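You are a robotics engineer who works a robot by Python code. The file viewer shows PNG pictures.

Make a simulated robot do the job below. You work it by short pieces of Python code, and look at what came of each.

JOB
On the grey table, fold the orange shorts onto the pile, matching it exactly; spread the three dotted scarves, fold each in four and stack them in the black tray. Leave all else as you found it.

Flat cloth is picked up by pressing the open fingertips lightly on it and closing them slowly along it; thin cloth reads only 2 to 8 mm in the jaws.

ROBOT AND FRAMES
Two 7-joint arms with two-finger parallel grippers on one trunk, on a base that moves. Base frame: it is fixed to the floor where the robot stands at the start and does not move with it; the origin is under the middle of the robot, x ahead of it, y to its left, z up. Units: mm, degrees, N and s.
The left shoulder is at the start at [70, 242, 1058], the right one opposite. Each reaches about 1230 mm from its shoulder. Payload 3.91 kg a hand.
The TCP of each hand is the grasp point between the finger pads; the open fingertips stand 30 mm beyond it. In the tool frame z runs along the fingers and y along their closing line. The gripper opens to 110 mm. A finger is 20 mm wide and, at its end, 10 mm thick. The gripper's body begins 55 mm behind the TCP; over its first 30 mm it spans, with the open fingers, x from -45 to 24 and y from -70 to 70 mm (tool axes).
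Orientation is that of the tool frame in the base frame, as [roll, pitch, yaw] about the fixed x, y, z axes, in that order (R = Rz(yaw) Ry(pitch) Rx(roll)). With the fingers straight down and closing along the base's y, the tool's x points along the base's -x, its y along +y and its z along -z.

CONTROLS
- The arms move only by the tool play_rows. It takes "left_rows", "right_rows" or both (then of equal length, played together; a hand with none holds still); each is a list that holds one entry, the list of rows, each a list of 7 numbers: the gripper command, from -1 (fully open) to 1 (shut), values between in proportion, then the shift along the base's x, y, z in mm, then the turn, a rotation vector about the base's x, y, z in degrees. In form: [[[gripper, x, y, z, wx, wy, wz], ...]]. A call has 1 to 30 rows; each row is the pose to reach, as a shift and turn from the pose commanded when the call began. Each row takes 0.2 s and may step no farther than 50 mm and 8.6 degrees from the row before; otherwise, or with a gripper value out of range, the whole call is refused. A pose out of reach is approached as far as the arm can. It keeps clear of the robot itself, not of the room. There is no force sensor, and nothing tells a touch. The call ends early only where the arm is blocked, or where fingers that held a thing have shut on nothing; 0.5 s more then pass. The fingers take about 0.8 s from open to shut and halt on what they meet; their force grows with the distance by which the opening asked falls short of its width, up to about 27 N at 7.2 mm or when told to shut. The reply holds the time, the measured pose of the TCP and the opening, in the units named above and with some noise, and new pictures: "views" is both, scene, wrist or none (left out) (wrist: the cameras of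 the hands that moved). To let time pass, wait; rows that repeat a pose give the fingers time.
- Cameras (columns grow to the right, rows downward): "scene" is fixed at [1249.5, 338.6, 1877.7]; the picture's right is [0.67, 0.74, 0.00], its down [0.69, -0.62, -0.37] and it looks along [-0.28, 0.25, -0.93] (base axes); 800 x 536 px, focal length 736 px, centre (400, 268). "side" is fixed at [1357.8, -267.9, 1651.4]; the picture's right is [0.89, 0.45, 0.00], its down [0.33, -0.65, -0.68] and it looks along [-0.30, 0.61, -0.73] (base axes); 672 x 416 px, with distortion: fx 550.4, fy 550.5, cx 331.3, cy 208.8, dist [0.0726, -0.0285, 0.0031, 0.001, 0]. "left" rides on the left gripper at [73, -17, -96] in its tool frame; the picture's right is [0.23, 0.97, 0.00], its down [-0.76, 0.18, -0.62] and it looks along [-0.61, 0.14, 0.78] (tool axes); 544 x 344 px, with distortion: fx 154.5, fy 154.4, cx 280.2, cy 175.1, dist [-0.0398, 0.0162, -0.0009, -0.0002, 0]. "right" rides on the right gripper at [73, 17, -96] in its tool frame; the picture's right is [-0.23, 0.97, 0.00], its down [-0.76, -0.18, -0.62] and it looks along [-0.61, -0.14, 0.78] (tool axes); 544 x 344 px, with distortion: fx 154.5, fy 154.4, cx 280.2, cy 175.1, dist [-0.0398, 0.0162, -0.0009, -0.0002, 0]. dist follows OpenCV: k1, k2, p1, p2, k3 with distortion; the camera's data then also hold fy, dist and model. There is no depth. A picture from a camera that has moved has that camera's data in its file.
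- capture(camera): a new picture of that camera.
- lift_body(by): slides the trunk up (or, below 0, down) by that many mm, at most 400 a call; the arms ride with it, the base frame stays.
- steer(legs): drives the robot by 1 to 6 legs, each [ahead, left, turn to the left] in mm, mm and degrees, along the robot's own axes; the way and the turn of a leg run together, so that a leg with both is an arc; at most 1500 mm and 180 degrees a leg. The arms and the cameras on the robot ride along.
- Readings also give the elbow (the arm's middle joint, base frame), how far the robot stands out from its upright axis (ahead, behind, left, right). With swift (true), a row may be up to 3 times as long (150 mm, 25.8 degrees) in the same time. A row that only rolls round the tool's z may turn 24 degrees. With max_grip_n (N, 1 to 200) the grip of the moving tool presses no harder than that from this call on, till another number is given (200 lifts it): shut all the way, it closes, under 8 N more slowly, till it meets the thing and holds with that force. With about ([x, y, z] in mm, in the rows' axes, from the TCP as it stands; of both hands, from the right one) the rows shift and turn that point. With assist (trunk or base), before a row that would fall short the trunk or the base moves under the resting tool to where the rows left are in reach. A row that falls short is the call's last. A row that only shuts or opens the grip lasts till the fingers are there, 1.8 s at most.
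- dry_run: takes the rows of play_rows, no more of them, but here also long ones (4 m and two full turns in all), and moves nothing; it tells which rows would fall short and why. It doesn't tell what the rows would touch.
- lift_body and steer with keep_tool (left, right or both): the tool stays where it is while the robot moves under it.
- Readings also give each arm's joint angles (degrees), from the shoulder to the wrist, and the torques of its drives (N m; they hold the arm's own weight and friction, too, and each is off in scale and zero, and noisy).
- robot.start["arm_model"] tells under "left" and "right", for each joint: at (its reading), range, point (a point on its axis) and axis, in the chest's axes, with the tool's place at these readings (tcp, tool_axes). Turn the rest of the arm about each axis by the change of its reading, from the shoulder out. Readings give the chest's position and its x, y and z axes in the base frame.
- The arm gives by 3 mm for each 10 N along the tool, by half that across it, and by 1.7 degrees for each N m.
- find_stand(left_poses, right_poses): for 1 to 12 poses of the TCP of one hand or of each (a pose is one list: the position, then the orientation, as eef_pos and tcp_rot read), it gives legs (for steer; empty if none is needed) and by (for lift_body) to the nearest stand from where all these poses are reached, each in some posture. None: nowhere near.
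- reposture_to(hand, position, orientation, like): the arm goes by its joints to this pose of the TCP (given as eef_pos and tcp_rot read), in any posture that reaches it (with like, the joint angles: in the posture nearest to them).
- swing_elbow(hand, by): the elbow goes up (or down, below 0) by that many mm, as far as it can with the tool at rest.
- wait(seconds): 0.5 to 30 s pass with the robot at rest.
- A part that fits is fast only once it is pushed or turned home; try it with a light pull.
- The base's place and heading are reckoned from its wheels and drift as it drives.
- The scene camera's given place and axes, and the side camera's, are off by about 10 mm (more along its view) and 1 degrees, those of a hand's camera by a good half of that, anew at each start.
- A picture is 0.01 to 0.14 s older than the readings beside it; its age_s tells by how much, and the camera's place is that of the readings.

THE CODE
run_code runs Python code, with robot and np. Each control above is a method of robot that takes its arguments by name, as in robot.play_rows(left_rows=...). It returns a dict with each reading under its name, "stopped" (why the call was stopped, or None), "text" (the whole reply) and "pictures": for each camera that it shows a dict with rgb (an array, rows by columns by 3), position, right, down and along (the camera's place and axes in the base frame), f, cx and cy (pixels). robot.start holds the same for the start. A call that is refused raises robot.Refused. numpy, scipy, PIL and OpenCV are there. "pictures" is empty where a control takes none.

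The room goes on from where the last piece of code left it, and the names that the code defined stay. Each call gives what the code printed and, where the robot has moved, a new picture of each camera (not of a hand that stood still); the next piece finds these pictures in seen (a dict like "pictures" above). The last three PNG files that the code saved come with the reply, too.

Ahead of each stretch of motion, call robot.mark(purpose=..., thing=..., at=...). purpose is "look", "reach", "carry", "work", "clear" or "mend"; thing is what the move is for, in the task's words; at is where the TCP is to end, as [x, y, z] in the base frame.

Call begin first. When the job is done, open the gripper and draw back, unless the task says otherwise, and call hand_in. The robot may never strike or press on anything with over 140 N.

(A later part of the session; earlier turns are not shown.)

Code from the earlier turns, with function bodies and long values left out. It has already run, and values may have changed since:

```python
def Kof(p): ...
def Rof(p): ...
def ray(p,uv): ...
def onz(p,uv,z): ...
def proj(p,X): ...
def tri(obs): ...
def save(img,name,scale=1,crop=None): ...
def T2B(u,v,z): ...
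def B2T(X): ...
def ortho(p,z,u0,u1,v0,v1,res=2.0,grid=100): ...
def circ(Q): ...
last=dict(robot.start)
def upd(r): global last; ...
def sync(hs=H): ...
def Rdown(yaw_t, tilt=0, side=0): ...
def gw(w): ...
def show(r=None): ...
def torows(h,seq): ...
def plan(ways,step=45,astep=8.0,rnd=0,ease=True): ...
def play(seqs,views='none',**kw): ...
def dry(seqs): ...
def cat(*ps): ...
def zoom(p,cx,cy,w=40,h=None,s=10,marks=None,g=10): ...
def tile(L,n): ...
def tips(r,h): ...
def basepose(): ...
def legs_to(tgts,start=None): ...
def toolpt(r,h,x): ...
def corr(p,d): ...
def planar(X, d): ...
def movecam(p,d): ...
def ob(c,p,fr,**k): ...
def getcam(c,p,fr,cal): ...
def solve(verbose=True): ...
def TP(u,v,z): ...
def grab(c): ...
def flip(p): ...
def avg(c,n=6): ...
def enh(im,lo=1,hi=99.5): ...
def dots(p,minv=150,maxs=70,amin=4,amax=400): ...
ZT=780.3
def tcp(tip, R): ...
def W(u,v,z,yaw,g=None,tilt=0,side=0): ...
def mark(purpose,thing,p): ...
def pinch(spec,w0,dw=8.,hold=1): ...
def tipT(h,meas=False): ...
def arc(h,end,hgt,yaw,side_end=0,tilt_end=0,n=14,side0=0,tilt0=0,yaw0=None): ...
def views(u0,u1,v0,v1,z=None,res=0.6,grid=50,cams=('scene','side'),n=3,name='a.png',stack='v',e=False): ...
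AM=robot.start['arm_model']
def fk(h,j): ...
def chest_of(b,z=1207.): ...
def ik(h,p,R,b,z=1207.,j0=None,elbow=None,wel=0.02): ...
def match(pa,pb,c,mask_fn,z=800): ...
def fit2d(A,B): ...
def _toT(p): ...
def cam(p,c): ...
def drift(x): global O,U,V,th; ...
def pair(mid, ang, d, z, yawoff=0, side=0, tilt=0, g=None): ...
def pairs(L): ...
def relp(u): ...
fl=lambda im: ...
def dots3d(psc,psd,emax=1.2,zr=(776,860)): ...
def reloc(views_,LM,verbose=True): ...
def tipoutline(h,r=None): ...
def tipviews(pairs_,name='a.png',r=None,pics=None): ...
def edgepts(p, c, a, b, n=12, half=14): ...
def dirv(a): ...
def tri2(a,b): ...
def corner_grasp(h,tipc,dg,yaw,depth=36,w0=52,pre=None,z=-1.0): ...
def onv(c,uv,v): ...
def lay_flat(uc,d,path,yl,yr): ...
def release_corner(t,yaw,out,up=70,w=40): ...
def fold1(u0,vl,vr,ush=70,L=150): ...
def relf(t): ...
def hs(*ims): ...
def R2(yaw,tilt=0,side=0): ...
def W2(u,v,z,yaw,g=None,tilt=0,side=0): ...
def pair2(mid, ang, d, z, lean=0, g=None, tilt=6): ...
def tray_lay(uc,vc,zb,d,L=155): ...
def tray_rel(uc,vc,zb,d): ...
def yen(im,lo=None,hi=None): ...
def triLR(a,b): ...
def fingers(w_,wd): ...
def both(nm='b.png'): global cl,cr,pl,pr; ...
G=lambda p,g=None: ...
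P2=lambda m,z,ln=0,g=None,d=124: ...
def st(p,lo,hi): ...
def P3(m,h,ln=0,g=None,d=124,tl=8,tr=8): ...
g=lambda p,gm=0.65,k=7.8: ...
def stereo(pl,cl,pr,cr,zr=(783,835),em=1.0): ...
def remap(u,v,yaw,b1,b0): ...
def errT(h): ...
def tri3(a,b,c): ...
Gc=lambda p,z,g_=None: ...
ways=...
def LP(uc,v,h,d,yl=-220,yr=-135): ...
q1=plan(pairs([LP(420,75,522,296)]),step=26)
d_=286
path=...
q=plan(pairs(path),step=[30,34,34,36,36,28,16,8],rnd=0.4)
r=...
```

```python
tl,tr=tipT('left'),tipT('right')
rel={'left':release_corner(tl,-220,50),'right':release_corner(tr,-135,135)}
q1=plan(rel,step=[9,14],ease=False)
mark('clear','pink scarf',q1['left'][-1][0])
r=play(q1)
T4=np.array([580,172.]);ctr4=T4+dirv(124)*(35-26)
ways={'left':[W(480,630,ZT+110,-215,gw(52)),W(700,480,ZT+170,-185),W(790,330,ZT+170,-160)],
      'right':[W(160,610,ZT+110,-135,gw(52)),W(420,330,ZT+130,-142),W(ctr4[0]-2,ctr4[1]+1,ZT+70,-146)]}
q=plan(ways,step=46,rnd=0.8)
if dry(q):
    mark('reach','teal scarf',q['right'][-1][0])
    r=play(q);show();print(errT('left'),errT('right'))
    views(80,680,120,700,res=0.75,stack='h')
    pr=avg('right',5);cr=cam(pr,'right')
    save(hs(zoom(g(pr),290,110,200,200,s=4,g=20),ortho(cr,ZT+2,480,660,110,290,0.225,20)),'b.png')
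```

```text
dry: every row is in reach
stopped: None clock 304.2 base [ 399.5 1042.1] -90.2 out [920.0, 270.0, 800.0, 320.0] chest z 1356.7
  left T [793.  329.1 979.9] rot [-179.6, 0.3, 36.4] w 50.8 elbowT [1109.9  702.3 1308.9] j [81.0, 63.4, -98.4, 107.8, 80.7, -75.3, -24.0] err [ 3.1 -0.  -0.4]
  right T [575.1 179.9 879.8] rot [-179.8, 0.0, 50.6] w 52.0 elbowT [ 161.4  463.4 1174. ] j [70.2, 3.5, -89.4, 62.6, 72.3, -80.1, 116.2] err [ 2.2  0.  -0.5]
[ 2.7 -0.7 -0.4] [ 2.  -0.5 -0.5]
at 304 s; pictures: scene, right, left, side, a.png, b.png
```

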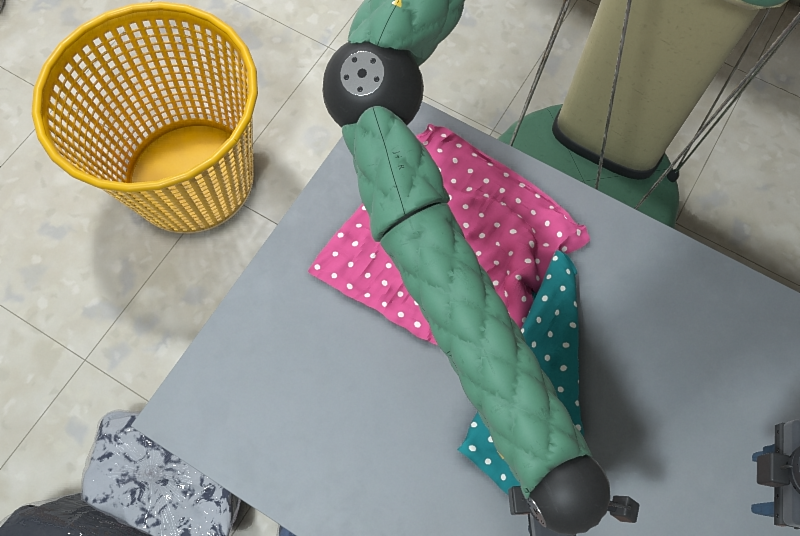

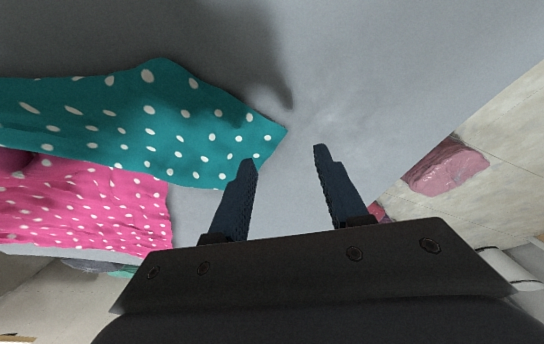

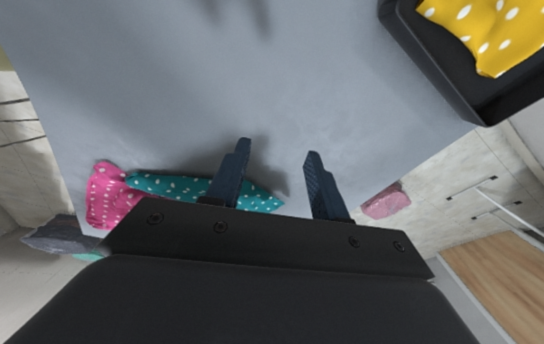

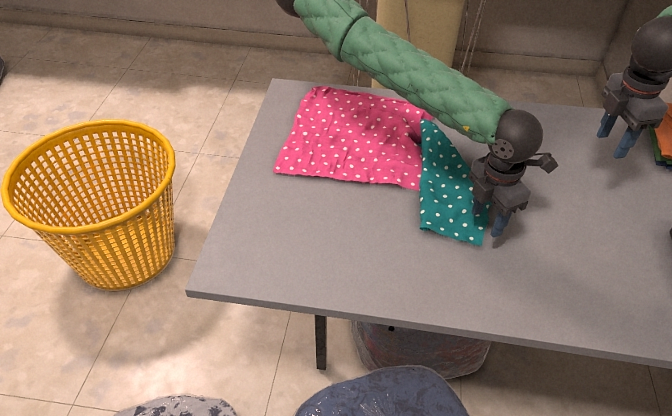

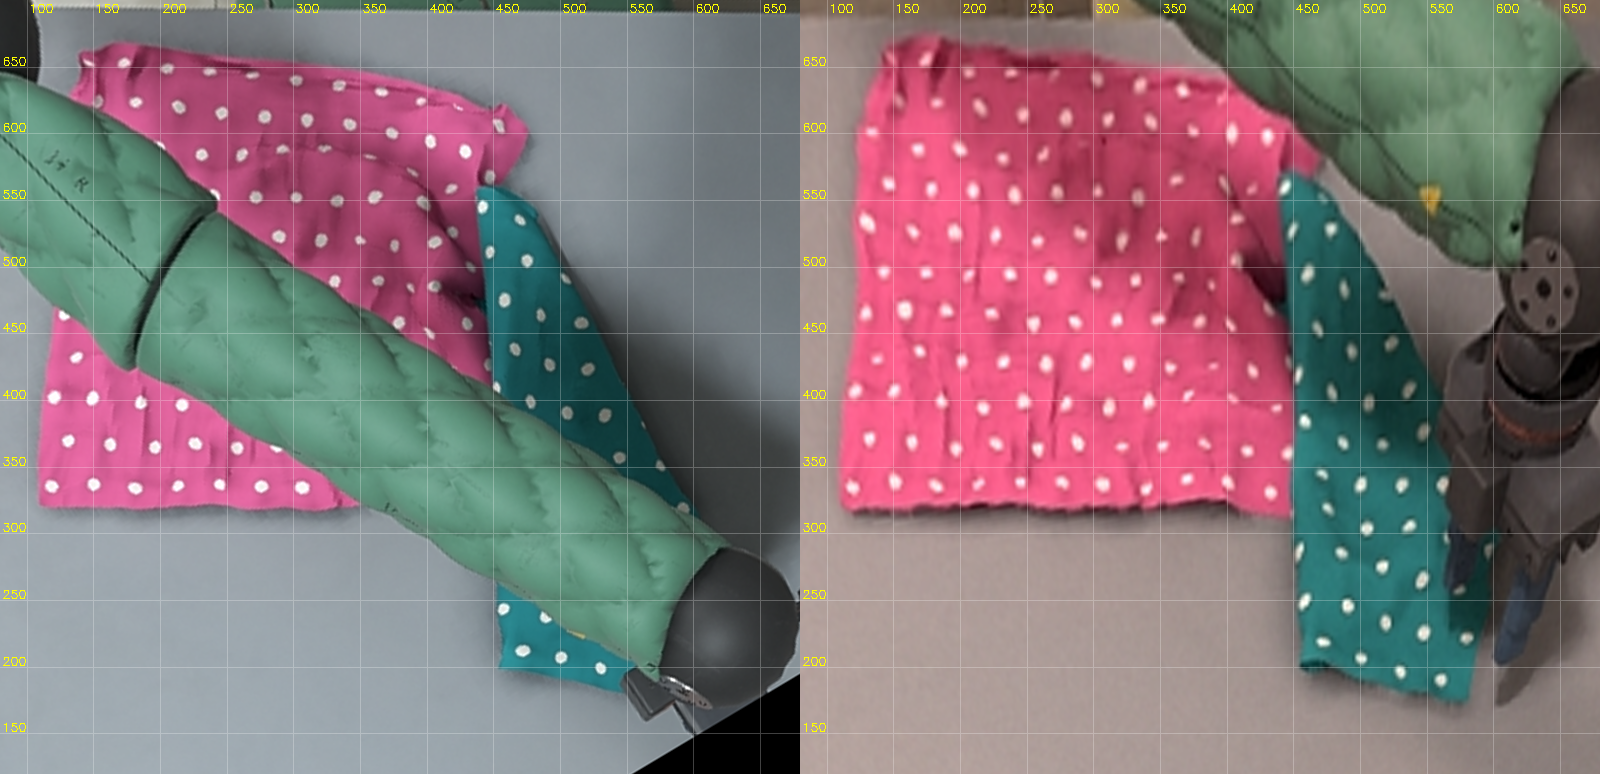

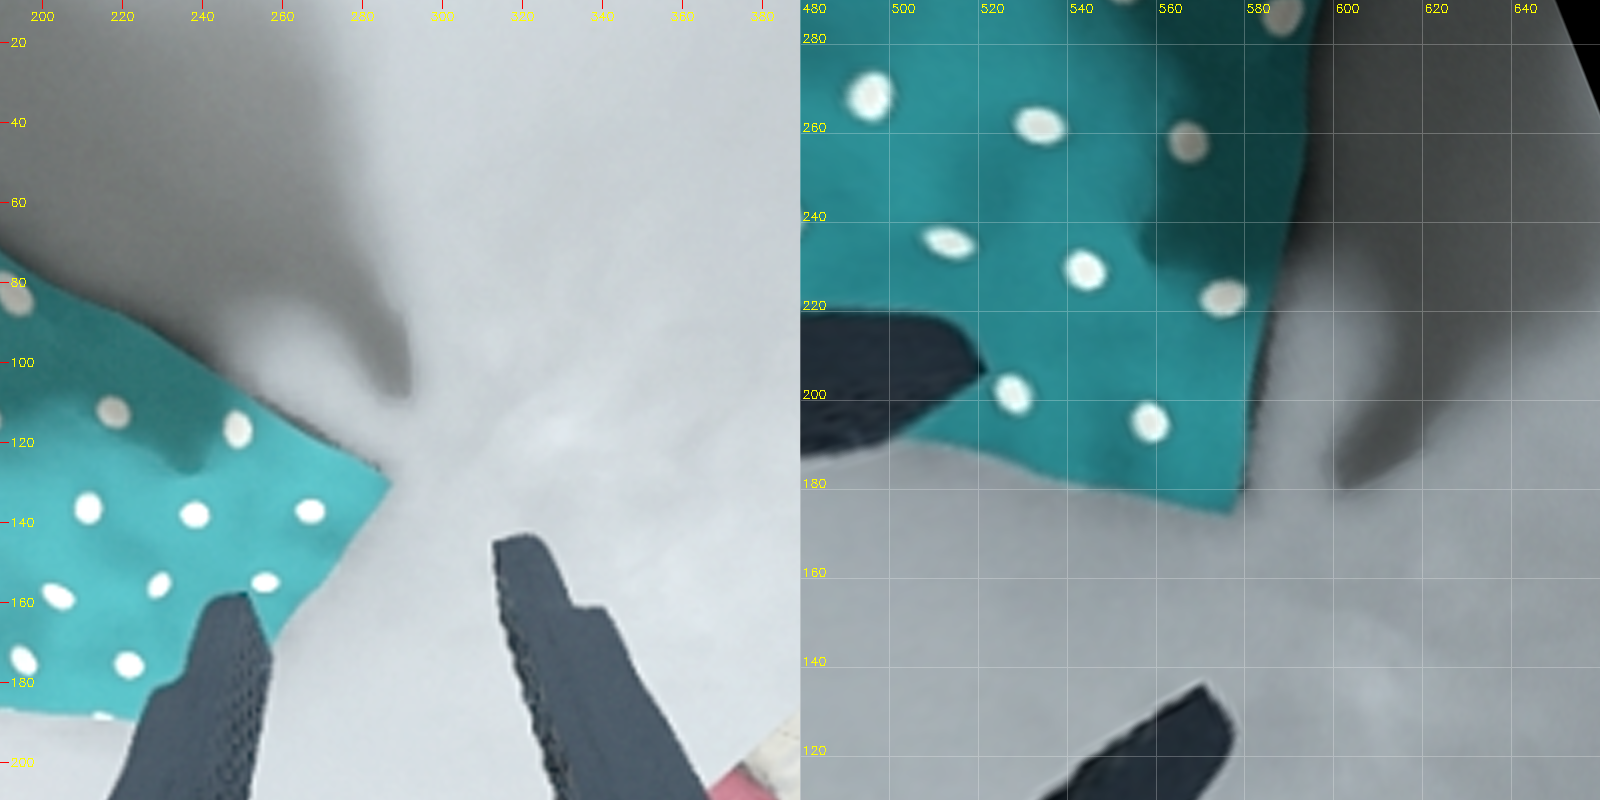

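```python
views(60,960,60,720,res=1.0,grid=50,stack='v',name='a.png')
pl=avg('left',3);pr=avg('right',3);cl=cam(pl,'left');cr=cam(pr,'right')
save(np.vstack([g(pl),g(pr)]),'b.png',2)
sc=avg('scene',3);sd=avg('side',3)
save(sc,'c.png',1.5)
show()
```

```text
stopped: None clock 304.2 base [ 399.5 1042.1] -90.2 out [920.0, 270.0, 800.0, 320.0] chest z 1356.7
  left T [793.  329.1 979.9] rot [-179.6, 0.3, 36.4] w 50.8 elbowT [1109.9  702.3 1308.9] j [81.0, 63.4, -98.4, 107.8, 80.7, -75.3, -24.0] err [ 3.1 -0.  -0.4]
  right T [575.1 179.9 879.8] rot [-179.8, 0.0, 50.6] w 52.0 elbowT [ 161.4  463.4 1174. ] j [70.2, 3.5, -89.4, 62.6, 72.3, -80.1, 116.2] err [ 2.2  0.  -0.5]
at 304 s; pictures: a.png, b.png, c.png
```

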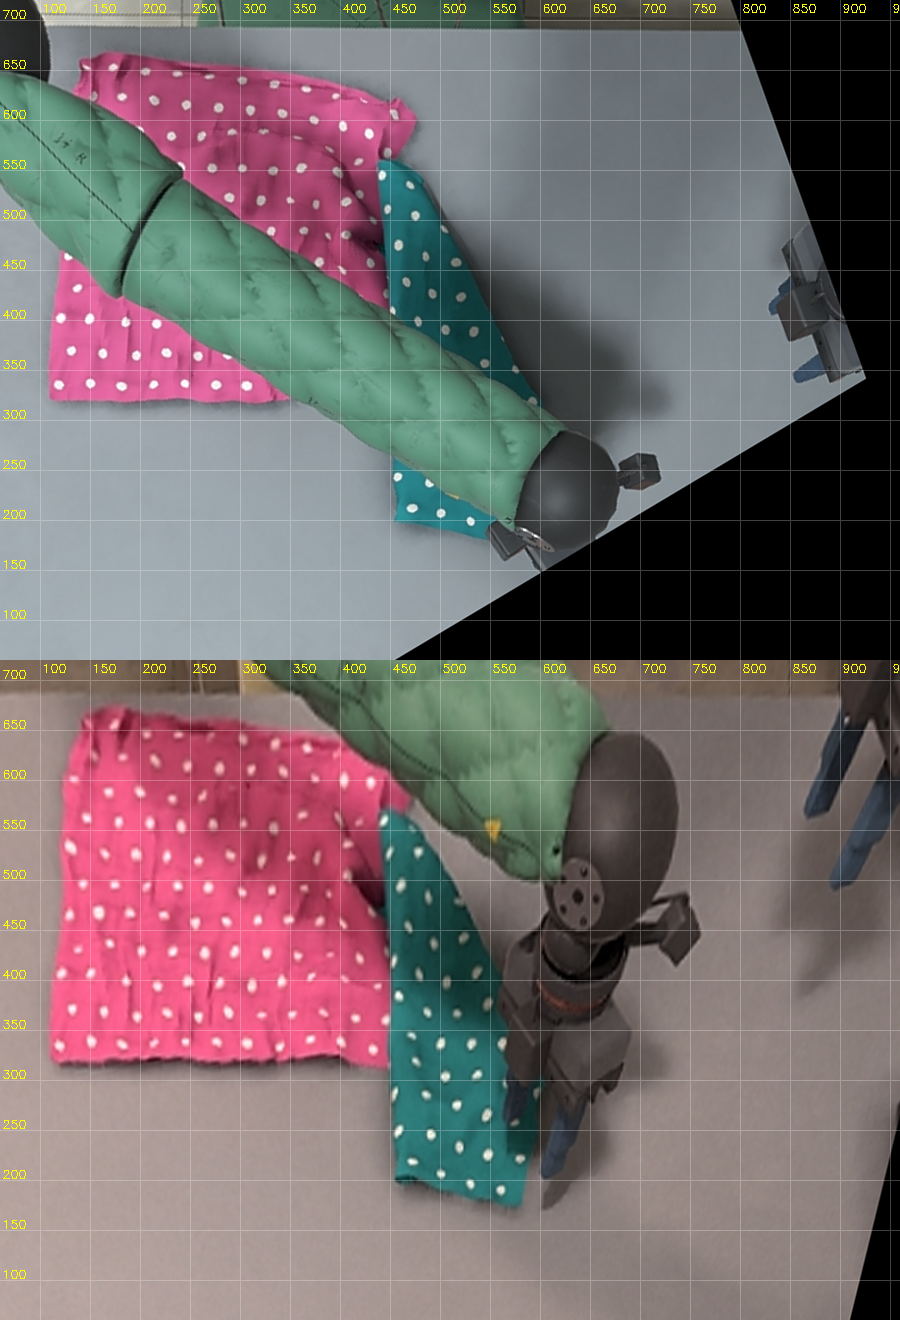

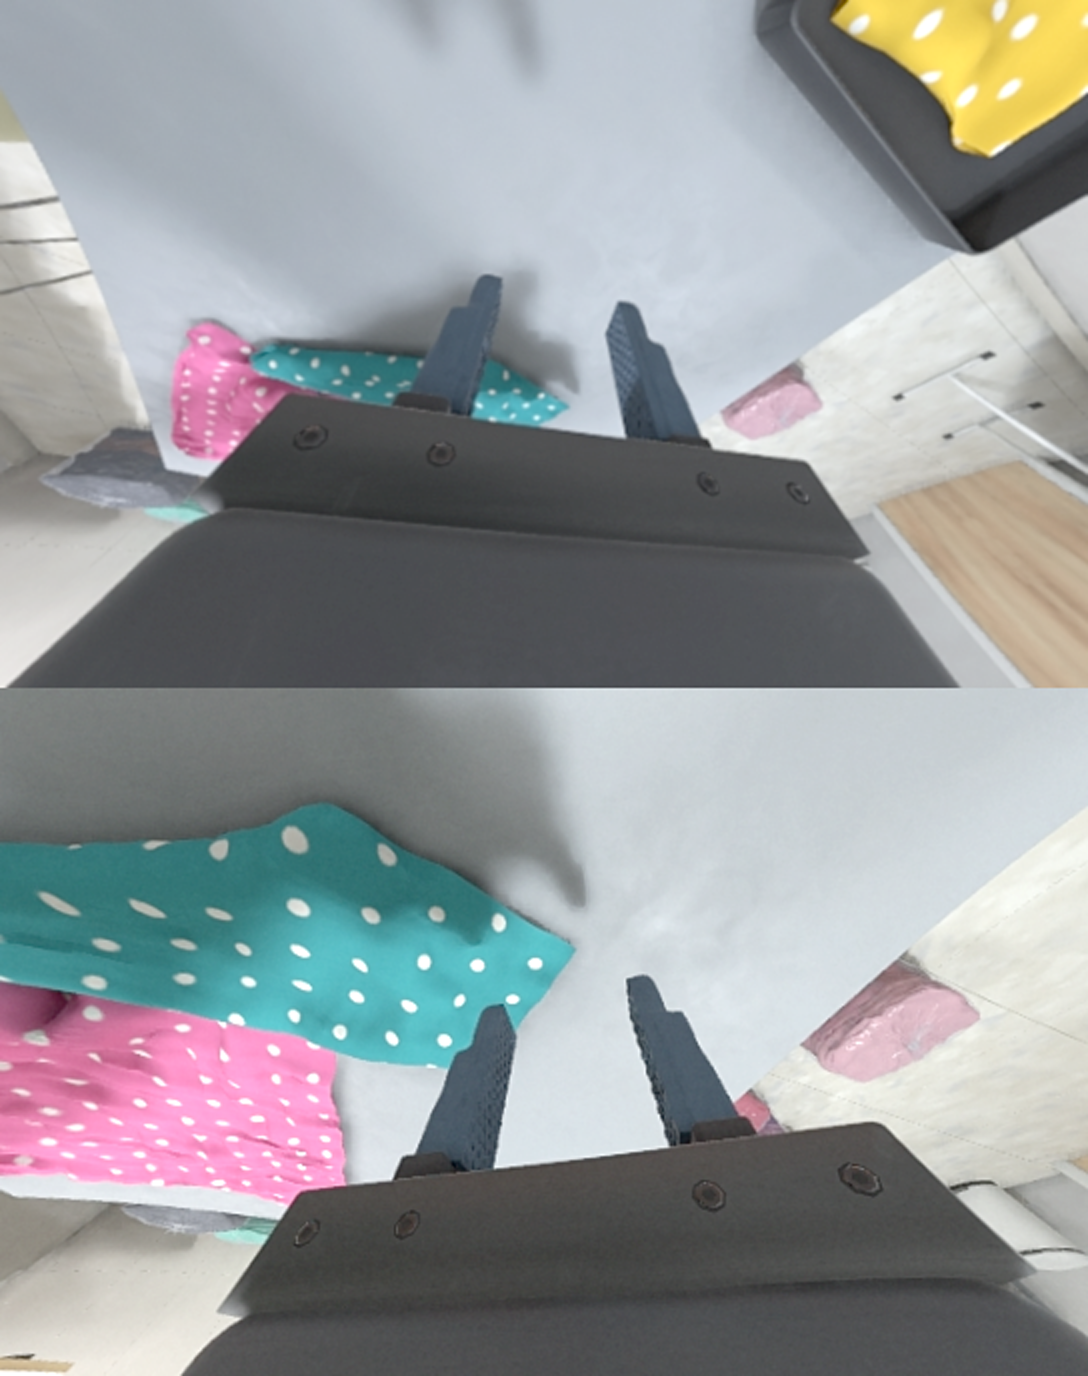

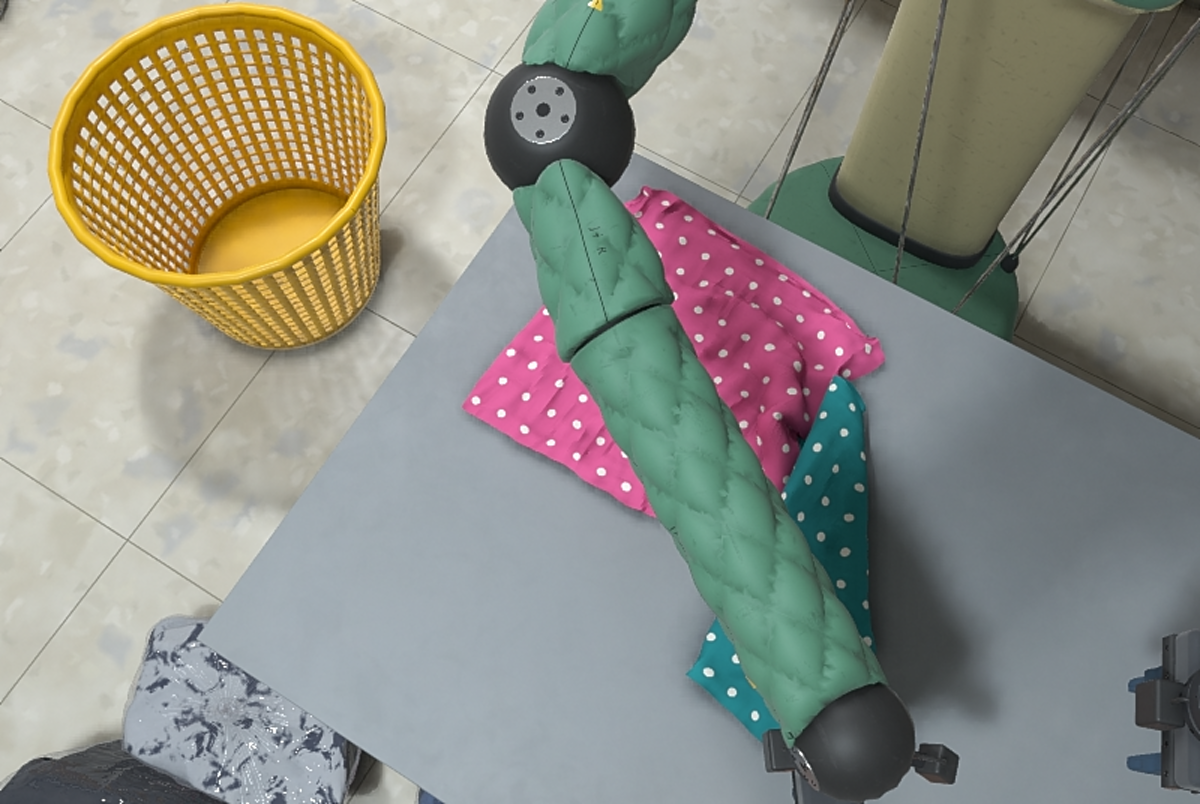

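```python
T4=B2T(onz(cr,np.array([574/2,(943-688)/2]),ZT+2));print(T4)
T4=np.array([577,174.])
ctr=T4+dirv(124)*(35-26)-np.array([2,-0.5])
for s in(-1,1):
    w_=W(*ctr,ZT-1.6,-146,None,0,s);print(s,fingers(w_,52))
save(ortho(cr,ZT+2,420,700,120,400,0.35,20),'a.png')
```

```text
[579.8 176.5 782.3]
-1 [array([555.4, 203.5, 779.2]), array([584.5, 160.4, 778.2])]
1 [array([555.4, 203.5, 778.2]), array([584.5, 160.4, 779.2])]
at 304 s; pictures: a.png
```

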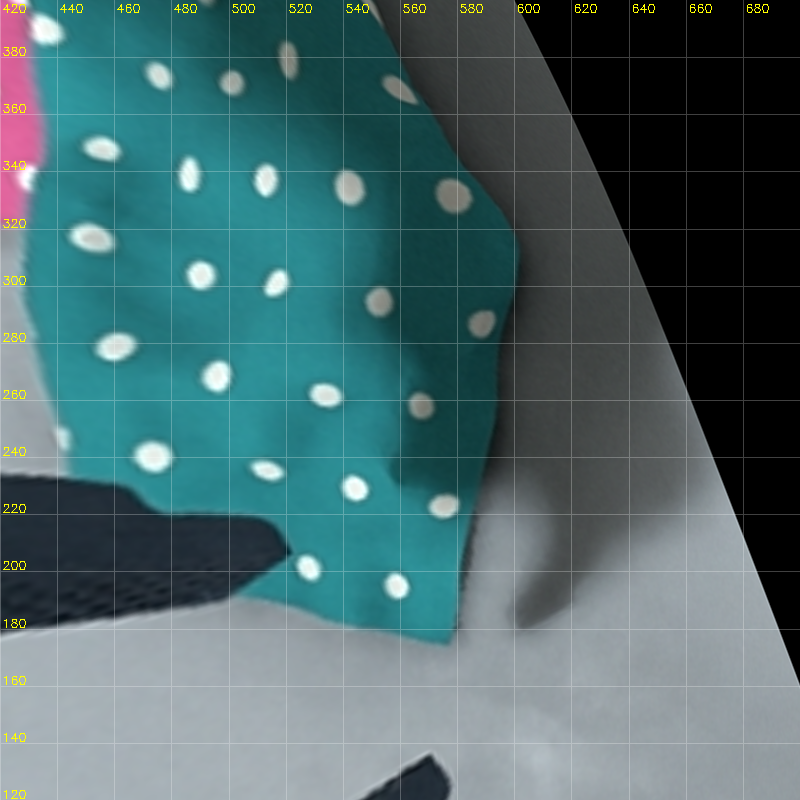

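```python
q=plan({'right':[W(*ctr,ZT+8,-146,gw(52),0,-1),W(*ctr,ZT-1.6,-146,gw(52),0,-1)]},step=[35,8])
mark('reach','teal dotted scarf',q['right'][-1][0])
play(q);print(tipT('right',True),errT('right'))
play(pinch({'right':dirv(124)},52,dw=7))
show()
pr=avg('right',2);cr=cam(pr,'right');save(g(pr),'a.png',2)
```

```text
[572.3 181.4 781.1] [ 2.3 -0.6  2.4]
stopped: None clock 306.9 base [ 399.5 1042.1] -90.2 out [910.0, 270.0, 800.0, 320.0] chest z 1357.1
  left T [792.6 328.9 979.5] rot [-179.6, 0.3, 36.4] w 50.8 elbowT [1109.7  701.4 1309. ] j [80.9, 63.2, -98.4, 107.6, 80.8, -75.2, -24.1] err [ 2.8 -0.3 -0.8]
  right T [560.5 199.3 811.6] rot [-179.0, 0.1, 50.3] w 2.0 elbowT [ 158.4  478.  1138. ] j [66.1, 3.9, -90.8, 61.4, 69.8, -77.2, 116.0] err [ 3.4 -0.4  2.9]
at 307 s; pictures: scene, right, side, a.png
```

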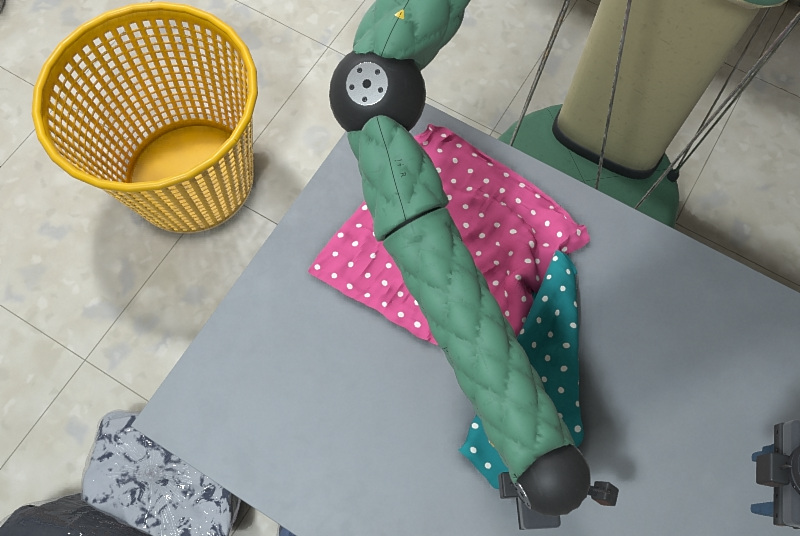

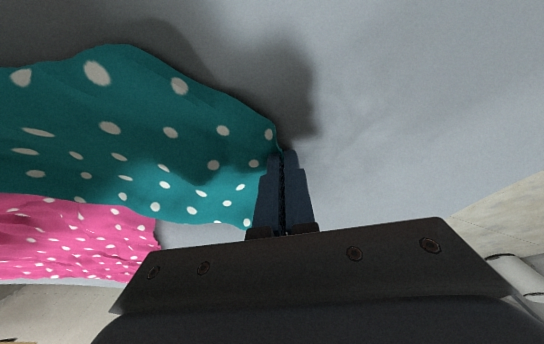

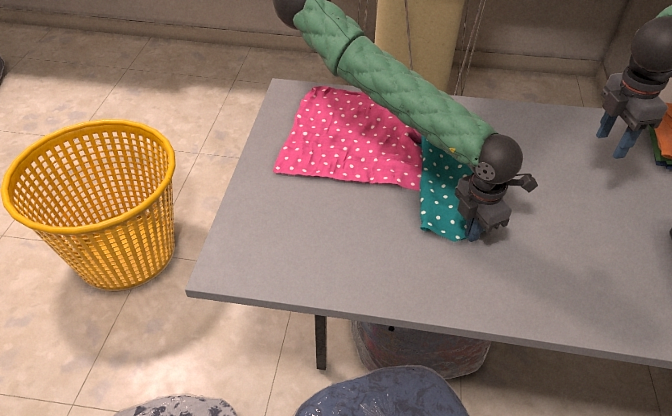

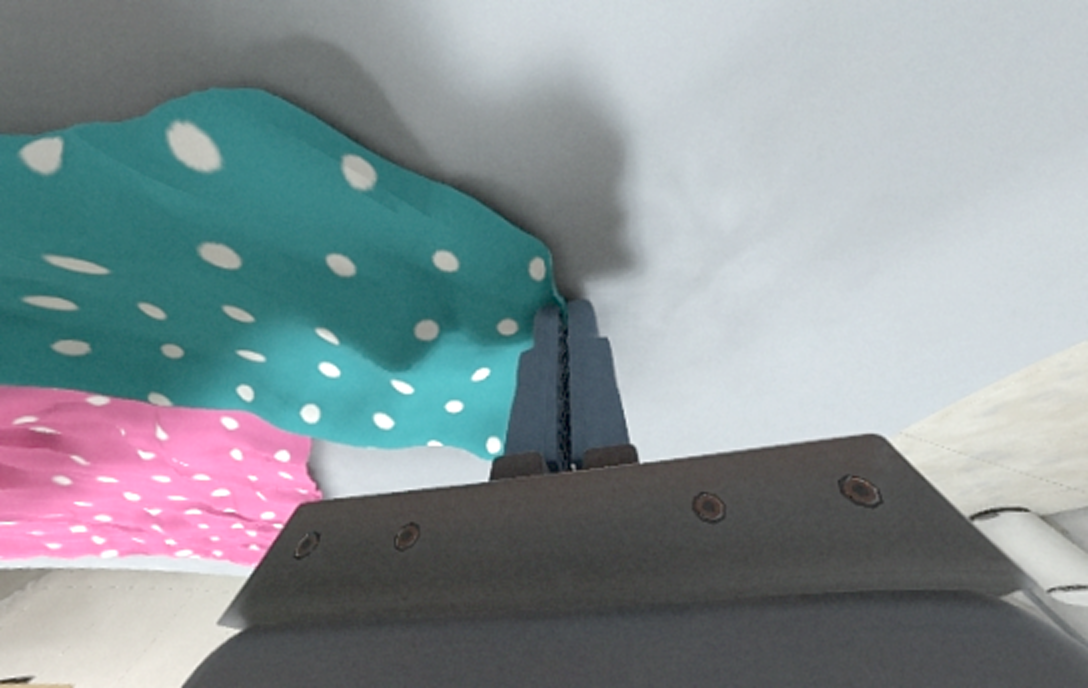

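```python
q=plan({'right':[W(560,215,ZT+60,-146),W(572,290,ZT+175,-146),W(590,400,ZT+250,-146)]},step=30,rnd=0.8)
dry(q)
mark('work','teal dotted scarf',q['right'][-1][0])
play(q);show()
views(300,800,100,700,res=0.8,grid=50,stack='h',name='a.png')
pl=avg('left',2);pr=avg('right',2);cl=cam(pl,'left');cr=cam(pr,'right')
save(np.vstack([g(pl),g(pr)]),'b.png',2)
```

```text
dry: every row is in reach
stopped: None clock 310.1 base [ 399.5 1042.1] -90.2 out [780.0, 270.0, 800.0, 370.0] chest z 1357.4
  left T [792.6 328.7 979.5] rot [-179.6, 0.3, 36.4] w 50.8 elbowT [1109.7  701.4 1309. ] j [80.9, 63.2, -98.4, 107.6, 80.8, -75.2, -24.1] err [ 2.9 -0.5 -0.8]
  right T [ 591.6  399.5 1060.3] rot [-179.8, -0.1, 50.3] w 2.0 elbowT [  88.2  451.7 1232. ] j [76.1, 11.3, -85.9, 101.7, 76.6, -93.8, 145.5] err [ 1.7 -0.   0. ]
at 310 s; pictures: scene, right, side, a.png, b.png
```

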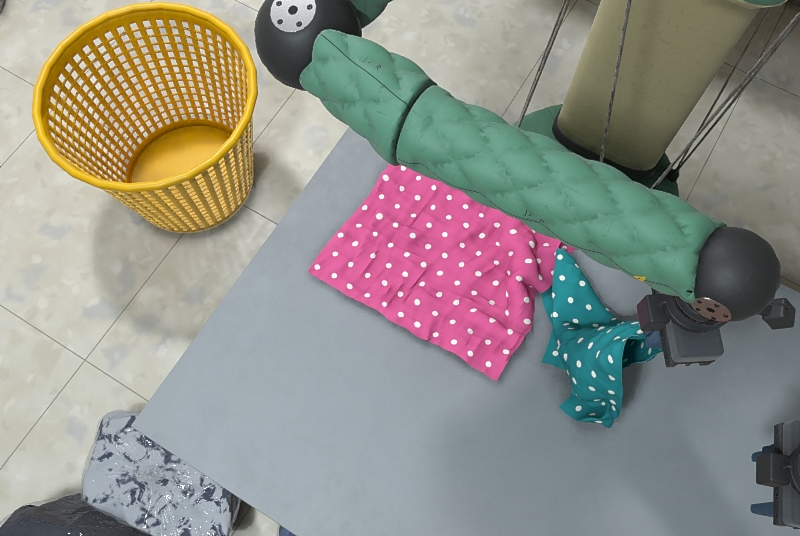

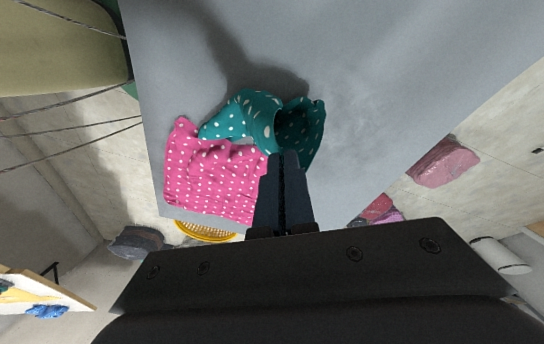

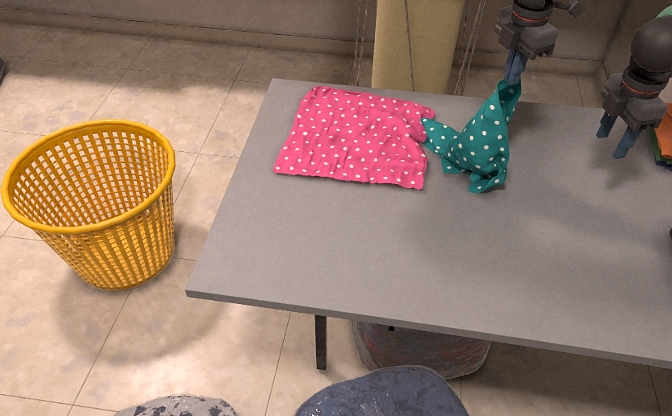

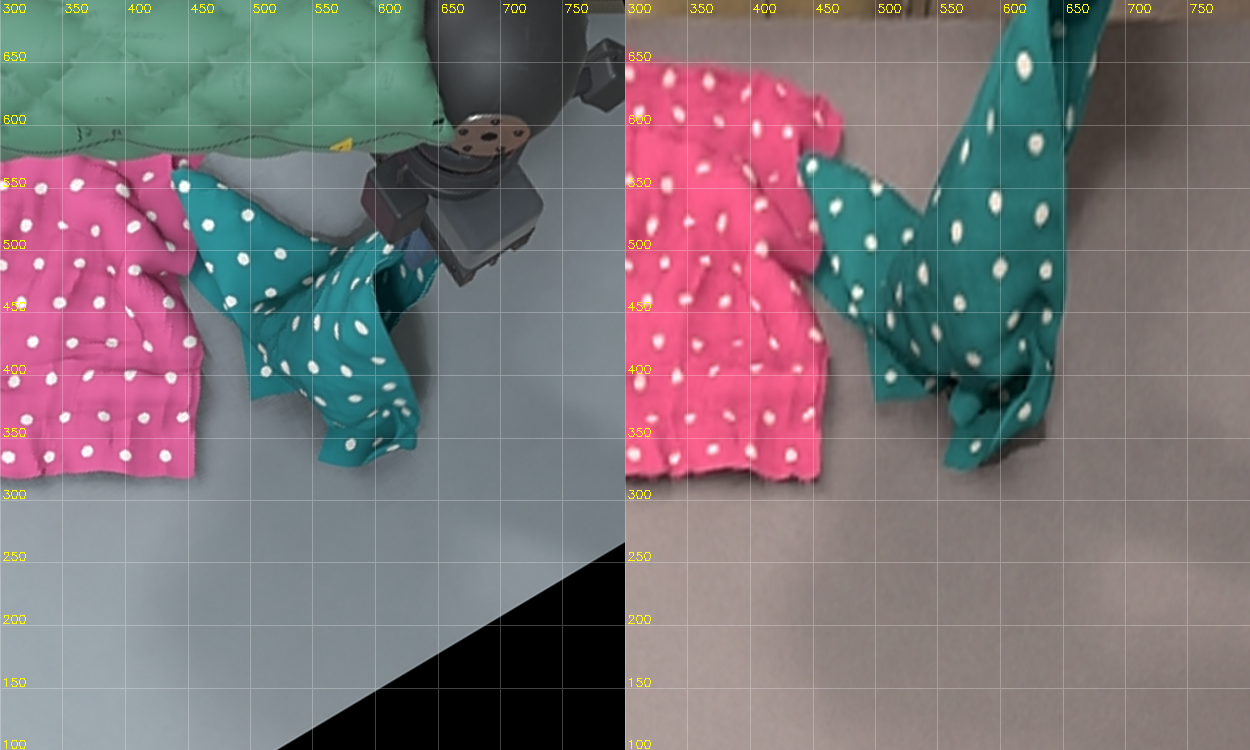

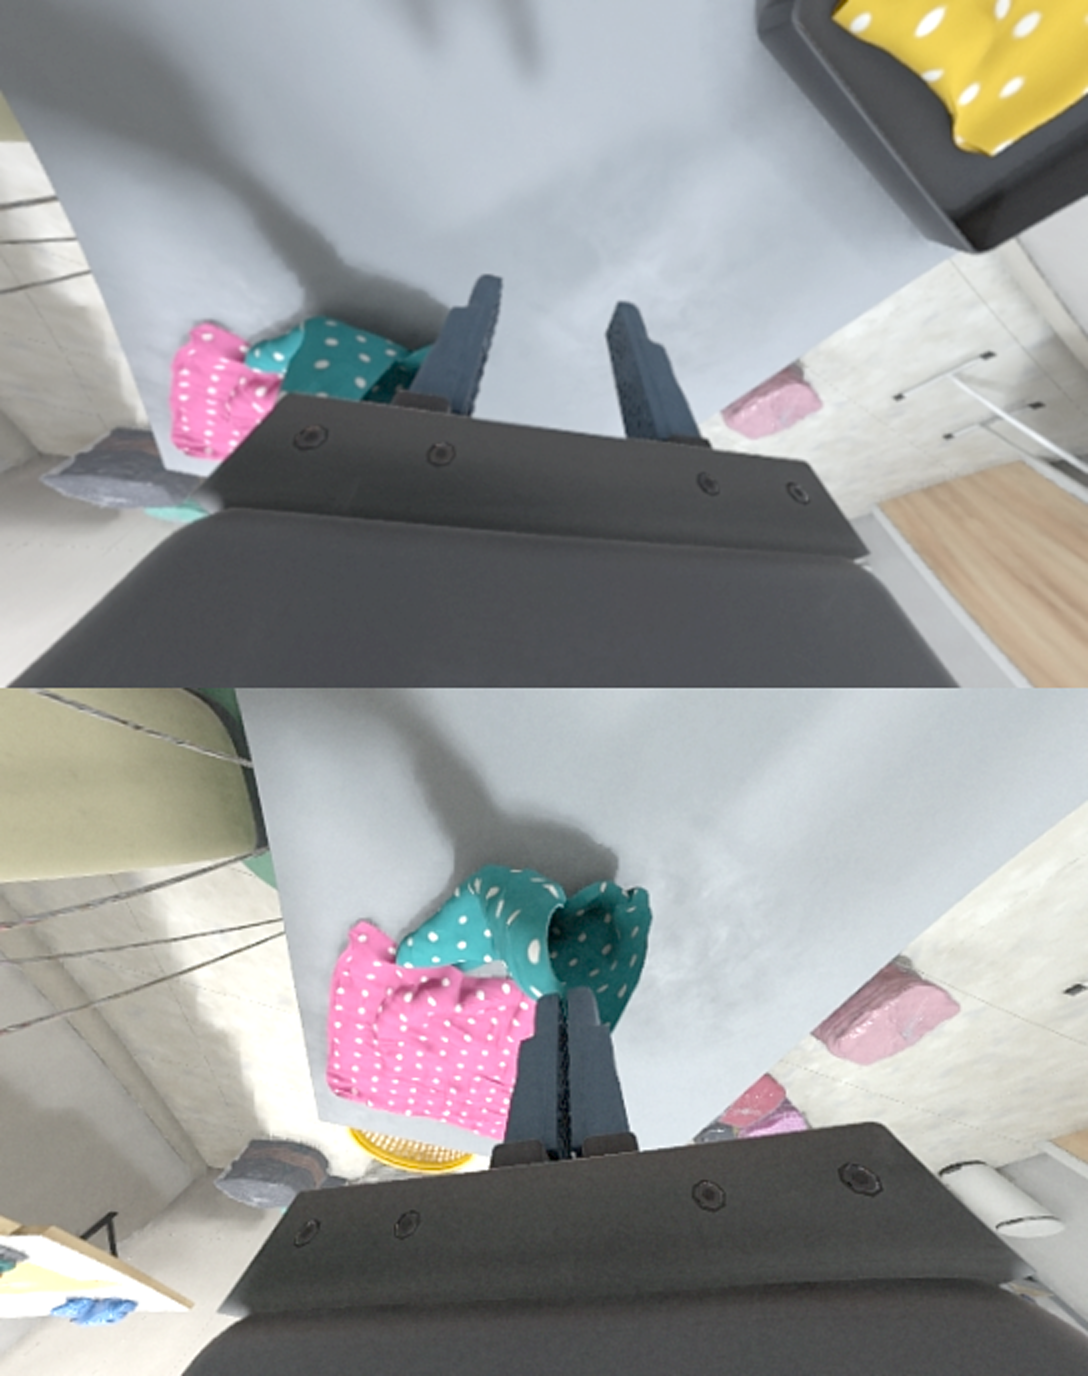

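```python
sc=avg('scene',6);sd=avg('side',6)
save(hs(zoom(g(sc,0.8,3.4),598,345,150,200,s=5),zoom(g(sd,0.8,3.4),475,135,130,140,s=6.5)),'a.png')
pr=avg('right',4);cr=cam(pr,'right')
save(zoom(g(pr),270,130,160,110,s=7),'b.png')
```

```text
at 310 s; pictures: a.png, b.png
```

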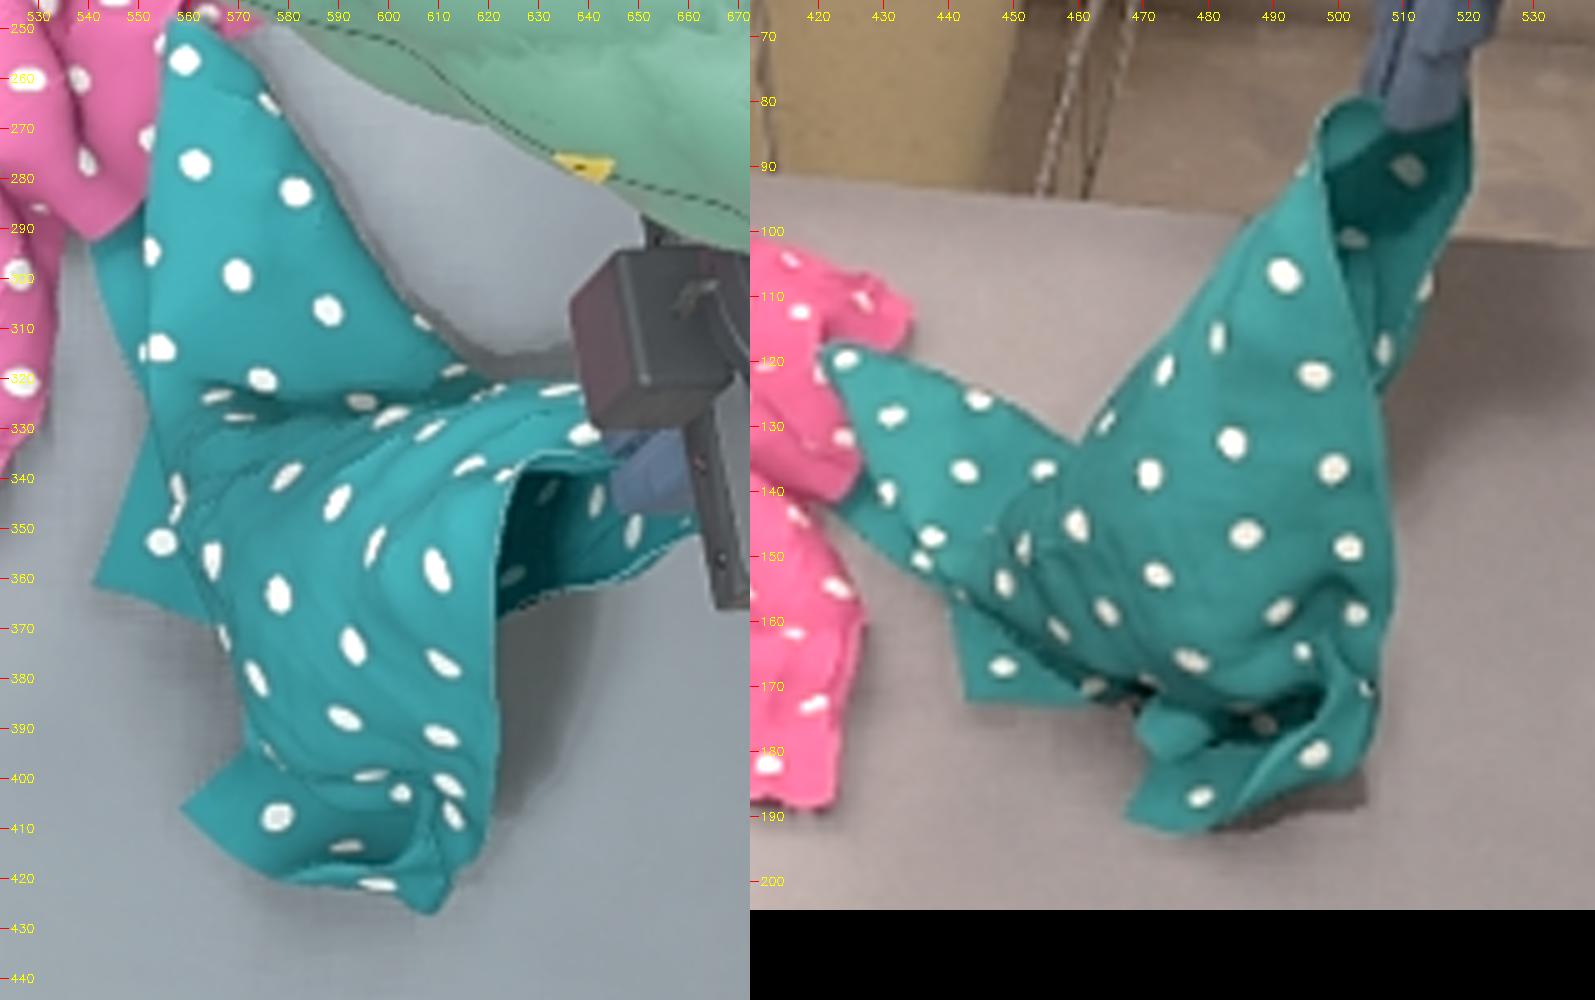

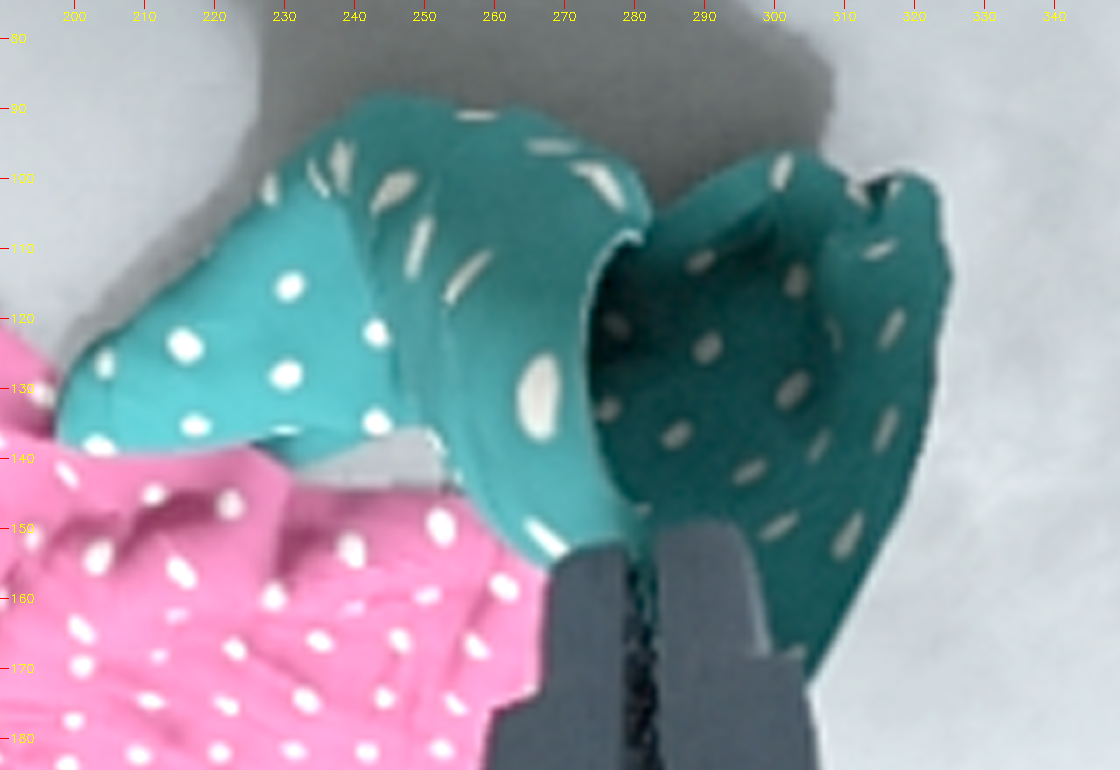

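```python
print(AM['left']['range'],AM['right']['range'])
b=basepose()
def scan(h,u,v,z,yaws,tilt=0,side=0,j0=None,zc=1357.,el=None):
    j=np.array(last[h+'_joint angles']) if j0 is None else j0
    for y in yaws:
        p,R,_=W(u,v,z,y,None,tilt,side);j,e,el_=ik(h,p,R,b,zc,j0=j,elbow=el)
        print(h,(u,v,round(z-ZT)),y,j.round(),round(e,1),el_.round())
    return j
j=scan('left',570,350,ZT,[-160,-200,-240,-270,-290,-305,-320])
j=scan('left',790,640,ZT+15,[-160,-120,-80,-45,0,30,60,90])
```

```text
[[-66.0, 170.0], [-23.0, 147.0], [-147.0, 147.0], [2.0, 144.0], [-164.0, 164.0], [-115.0, 115.0], [-172.0, 172.0]] [[-66.0, 170.0], [-23.0, 147.0], [-147.0, 147.0], [2.0, 144.0], [-164.0, 164.0], [-115.0, 115.0], [-172.0, 172.0]]
left (570, 350, 0) -160 [  69.   42. -101.  101.   68.  -69.   -5.] 0.0 [ 972.  575. 1195.]
left (570, 350, 0) -200 [  72.   41. -106.  101.   70.  -66.  -44.] 0.0 [ 968.  565. 1215.]
left (570, 350, 0) -240 [  75.   41. -110.  101.   71.  -64.  -83.] 0.0 [ 963.  554. 1233.]
left (570, 350, 0) -270 [  77.   40. -113.  101.   73.  -62. -112.] 0.0 [ 959.  547. 1247.]
left (570, 350, 0) -290 [  79.   39. -115.  101.   73.  -60. -132.] 0.0 [ 955.  542. 1256.]
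left (570, 350, 0) -305 [  80.   39. -117.  101.   74.  -60. -146.] 0.0 [ 952.  539. 1262.]
left (570, 350, 0) -320 [  81.   39. -118.  101.   74.  -59. -161.] 0.0 [ 950.  535. 1269.]
left (790, 640, 15) -160 [  63.   78. -111.  131.   51.  -61.   -5.] 0.0 [1161.  846. 1280.]
left (790, 640, 15) -120 [  60.   78. -107.  131.   51.  -61.   34.] 0.0 [1162.  850. 1276.]
left (790, 640, 15) -80 [  57.   79. -104.  131.   51.  -62.   74.] 0.0 [1162.  854. 1273.]
left (790, 640, 15) -45 [  55.   79. -102.  131.   51.  -62.  109.] 0.0 [1162.  857. 1270.]
left (790, 640, 15) 0 [ 52.  79. -98. 131.  51. -63. 153.] 0.0 [1162.  861. 1266.]
left (790, 640, 15) 30 [ -5.  72. -35. 131.  49. -75. 172.] 0.0 [1148.  955. 1169.]
left (790, 640, 15) 60 [ -23.   36.    2.  131.   34. -102.  172.] 0.0 [ 956. 1106.  938.]
left (790, 640, 15) 90 [ -18.    7.   16.  131.   13. -115.  172.] 0.0 [ 717. 1102.  837.]
at 310 s; pictures: none, as the robot has not moved
```

```python
q=plan({'right':[W(585,470,ZT+235,-125),W(575,560,ZT+200,-100)],
        'left':[W(745,305,ZT+150,-232),W(660,290,ZT+120,-305)]},step=25,rnd=0.8)
print(len(q['left']));dry(q)
mark('reach','teal dotted scarf',q['left'][-1][0])
play(q);show()
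views(300,800,150,700,res=0.8,grid=50,stack='h',name='a.png')
pl=avg('left',2);pr=avg('right',2);cl=cam(pl,'left');cr=cam(pr,'right')
save(np.vstack([g(pl),g(pr)]),'b.png',2)
```

```text
20
dry: every row is in reach
stopped: None clock 315.6 base [ 399.5 1042.1] -90.2 out [850.0, 270.0, 720.0, 390.0] chest z 1357.7
  left T [661.4 289.2 929.9] rot [179.7, 0.0, -108.5] w 50.8 elbowT [1026.5  595.5 1296. ] j [82.0, 48.9, -104.5, 102.2, 79.7, -70.9, -159.1] err [ 1.6 -0.4 -0.4]
  right T [ 576.4  559.2 1009.8] rot [179.9, 0.1, 96.4] w 2.0 elbowT [  85.7  457.6 1211. ] j [74.3, 11.6, -94.5, 118.4, 72.2, -90.7, 117.2] err [ 1.6 -0.3 -0.5]
at 316 s; pictures: scene, right, left, side, a.png, b.png
```

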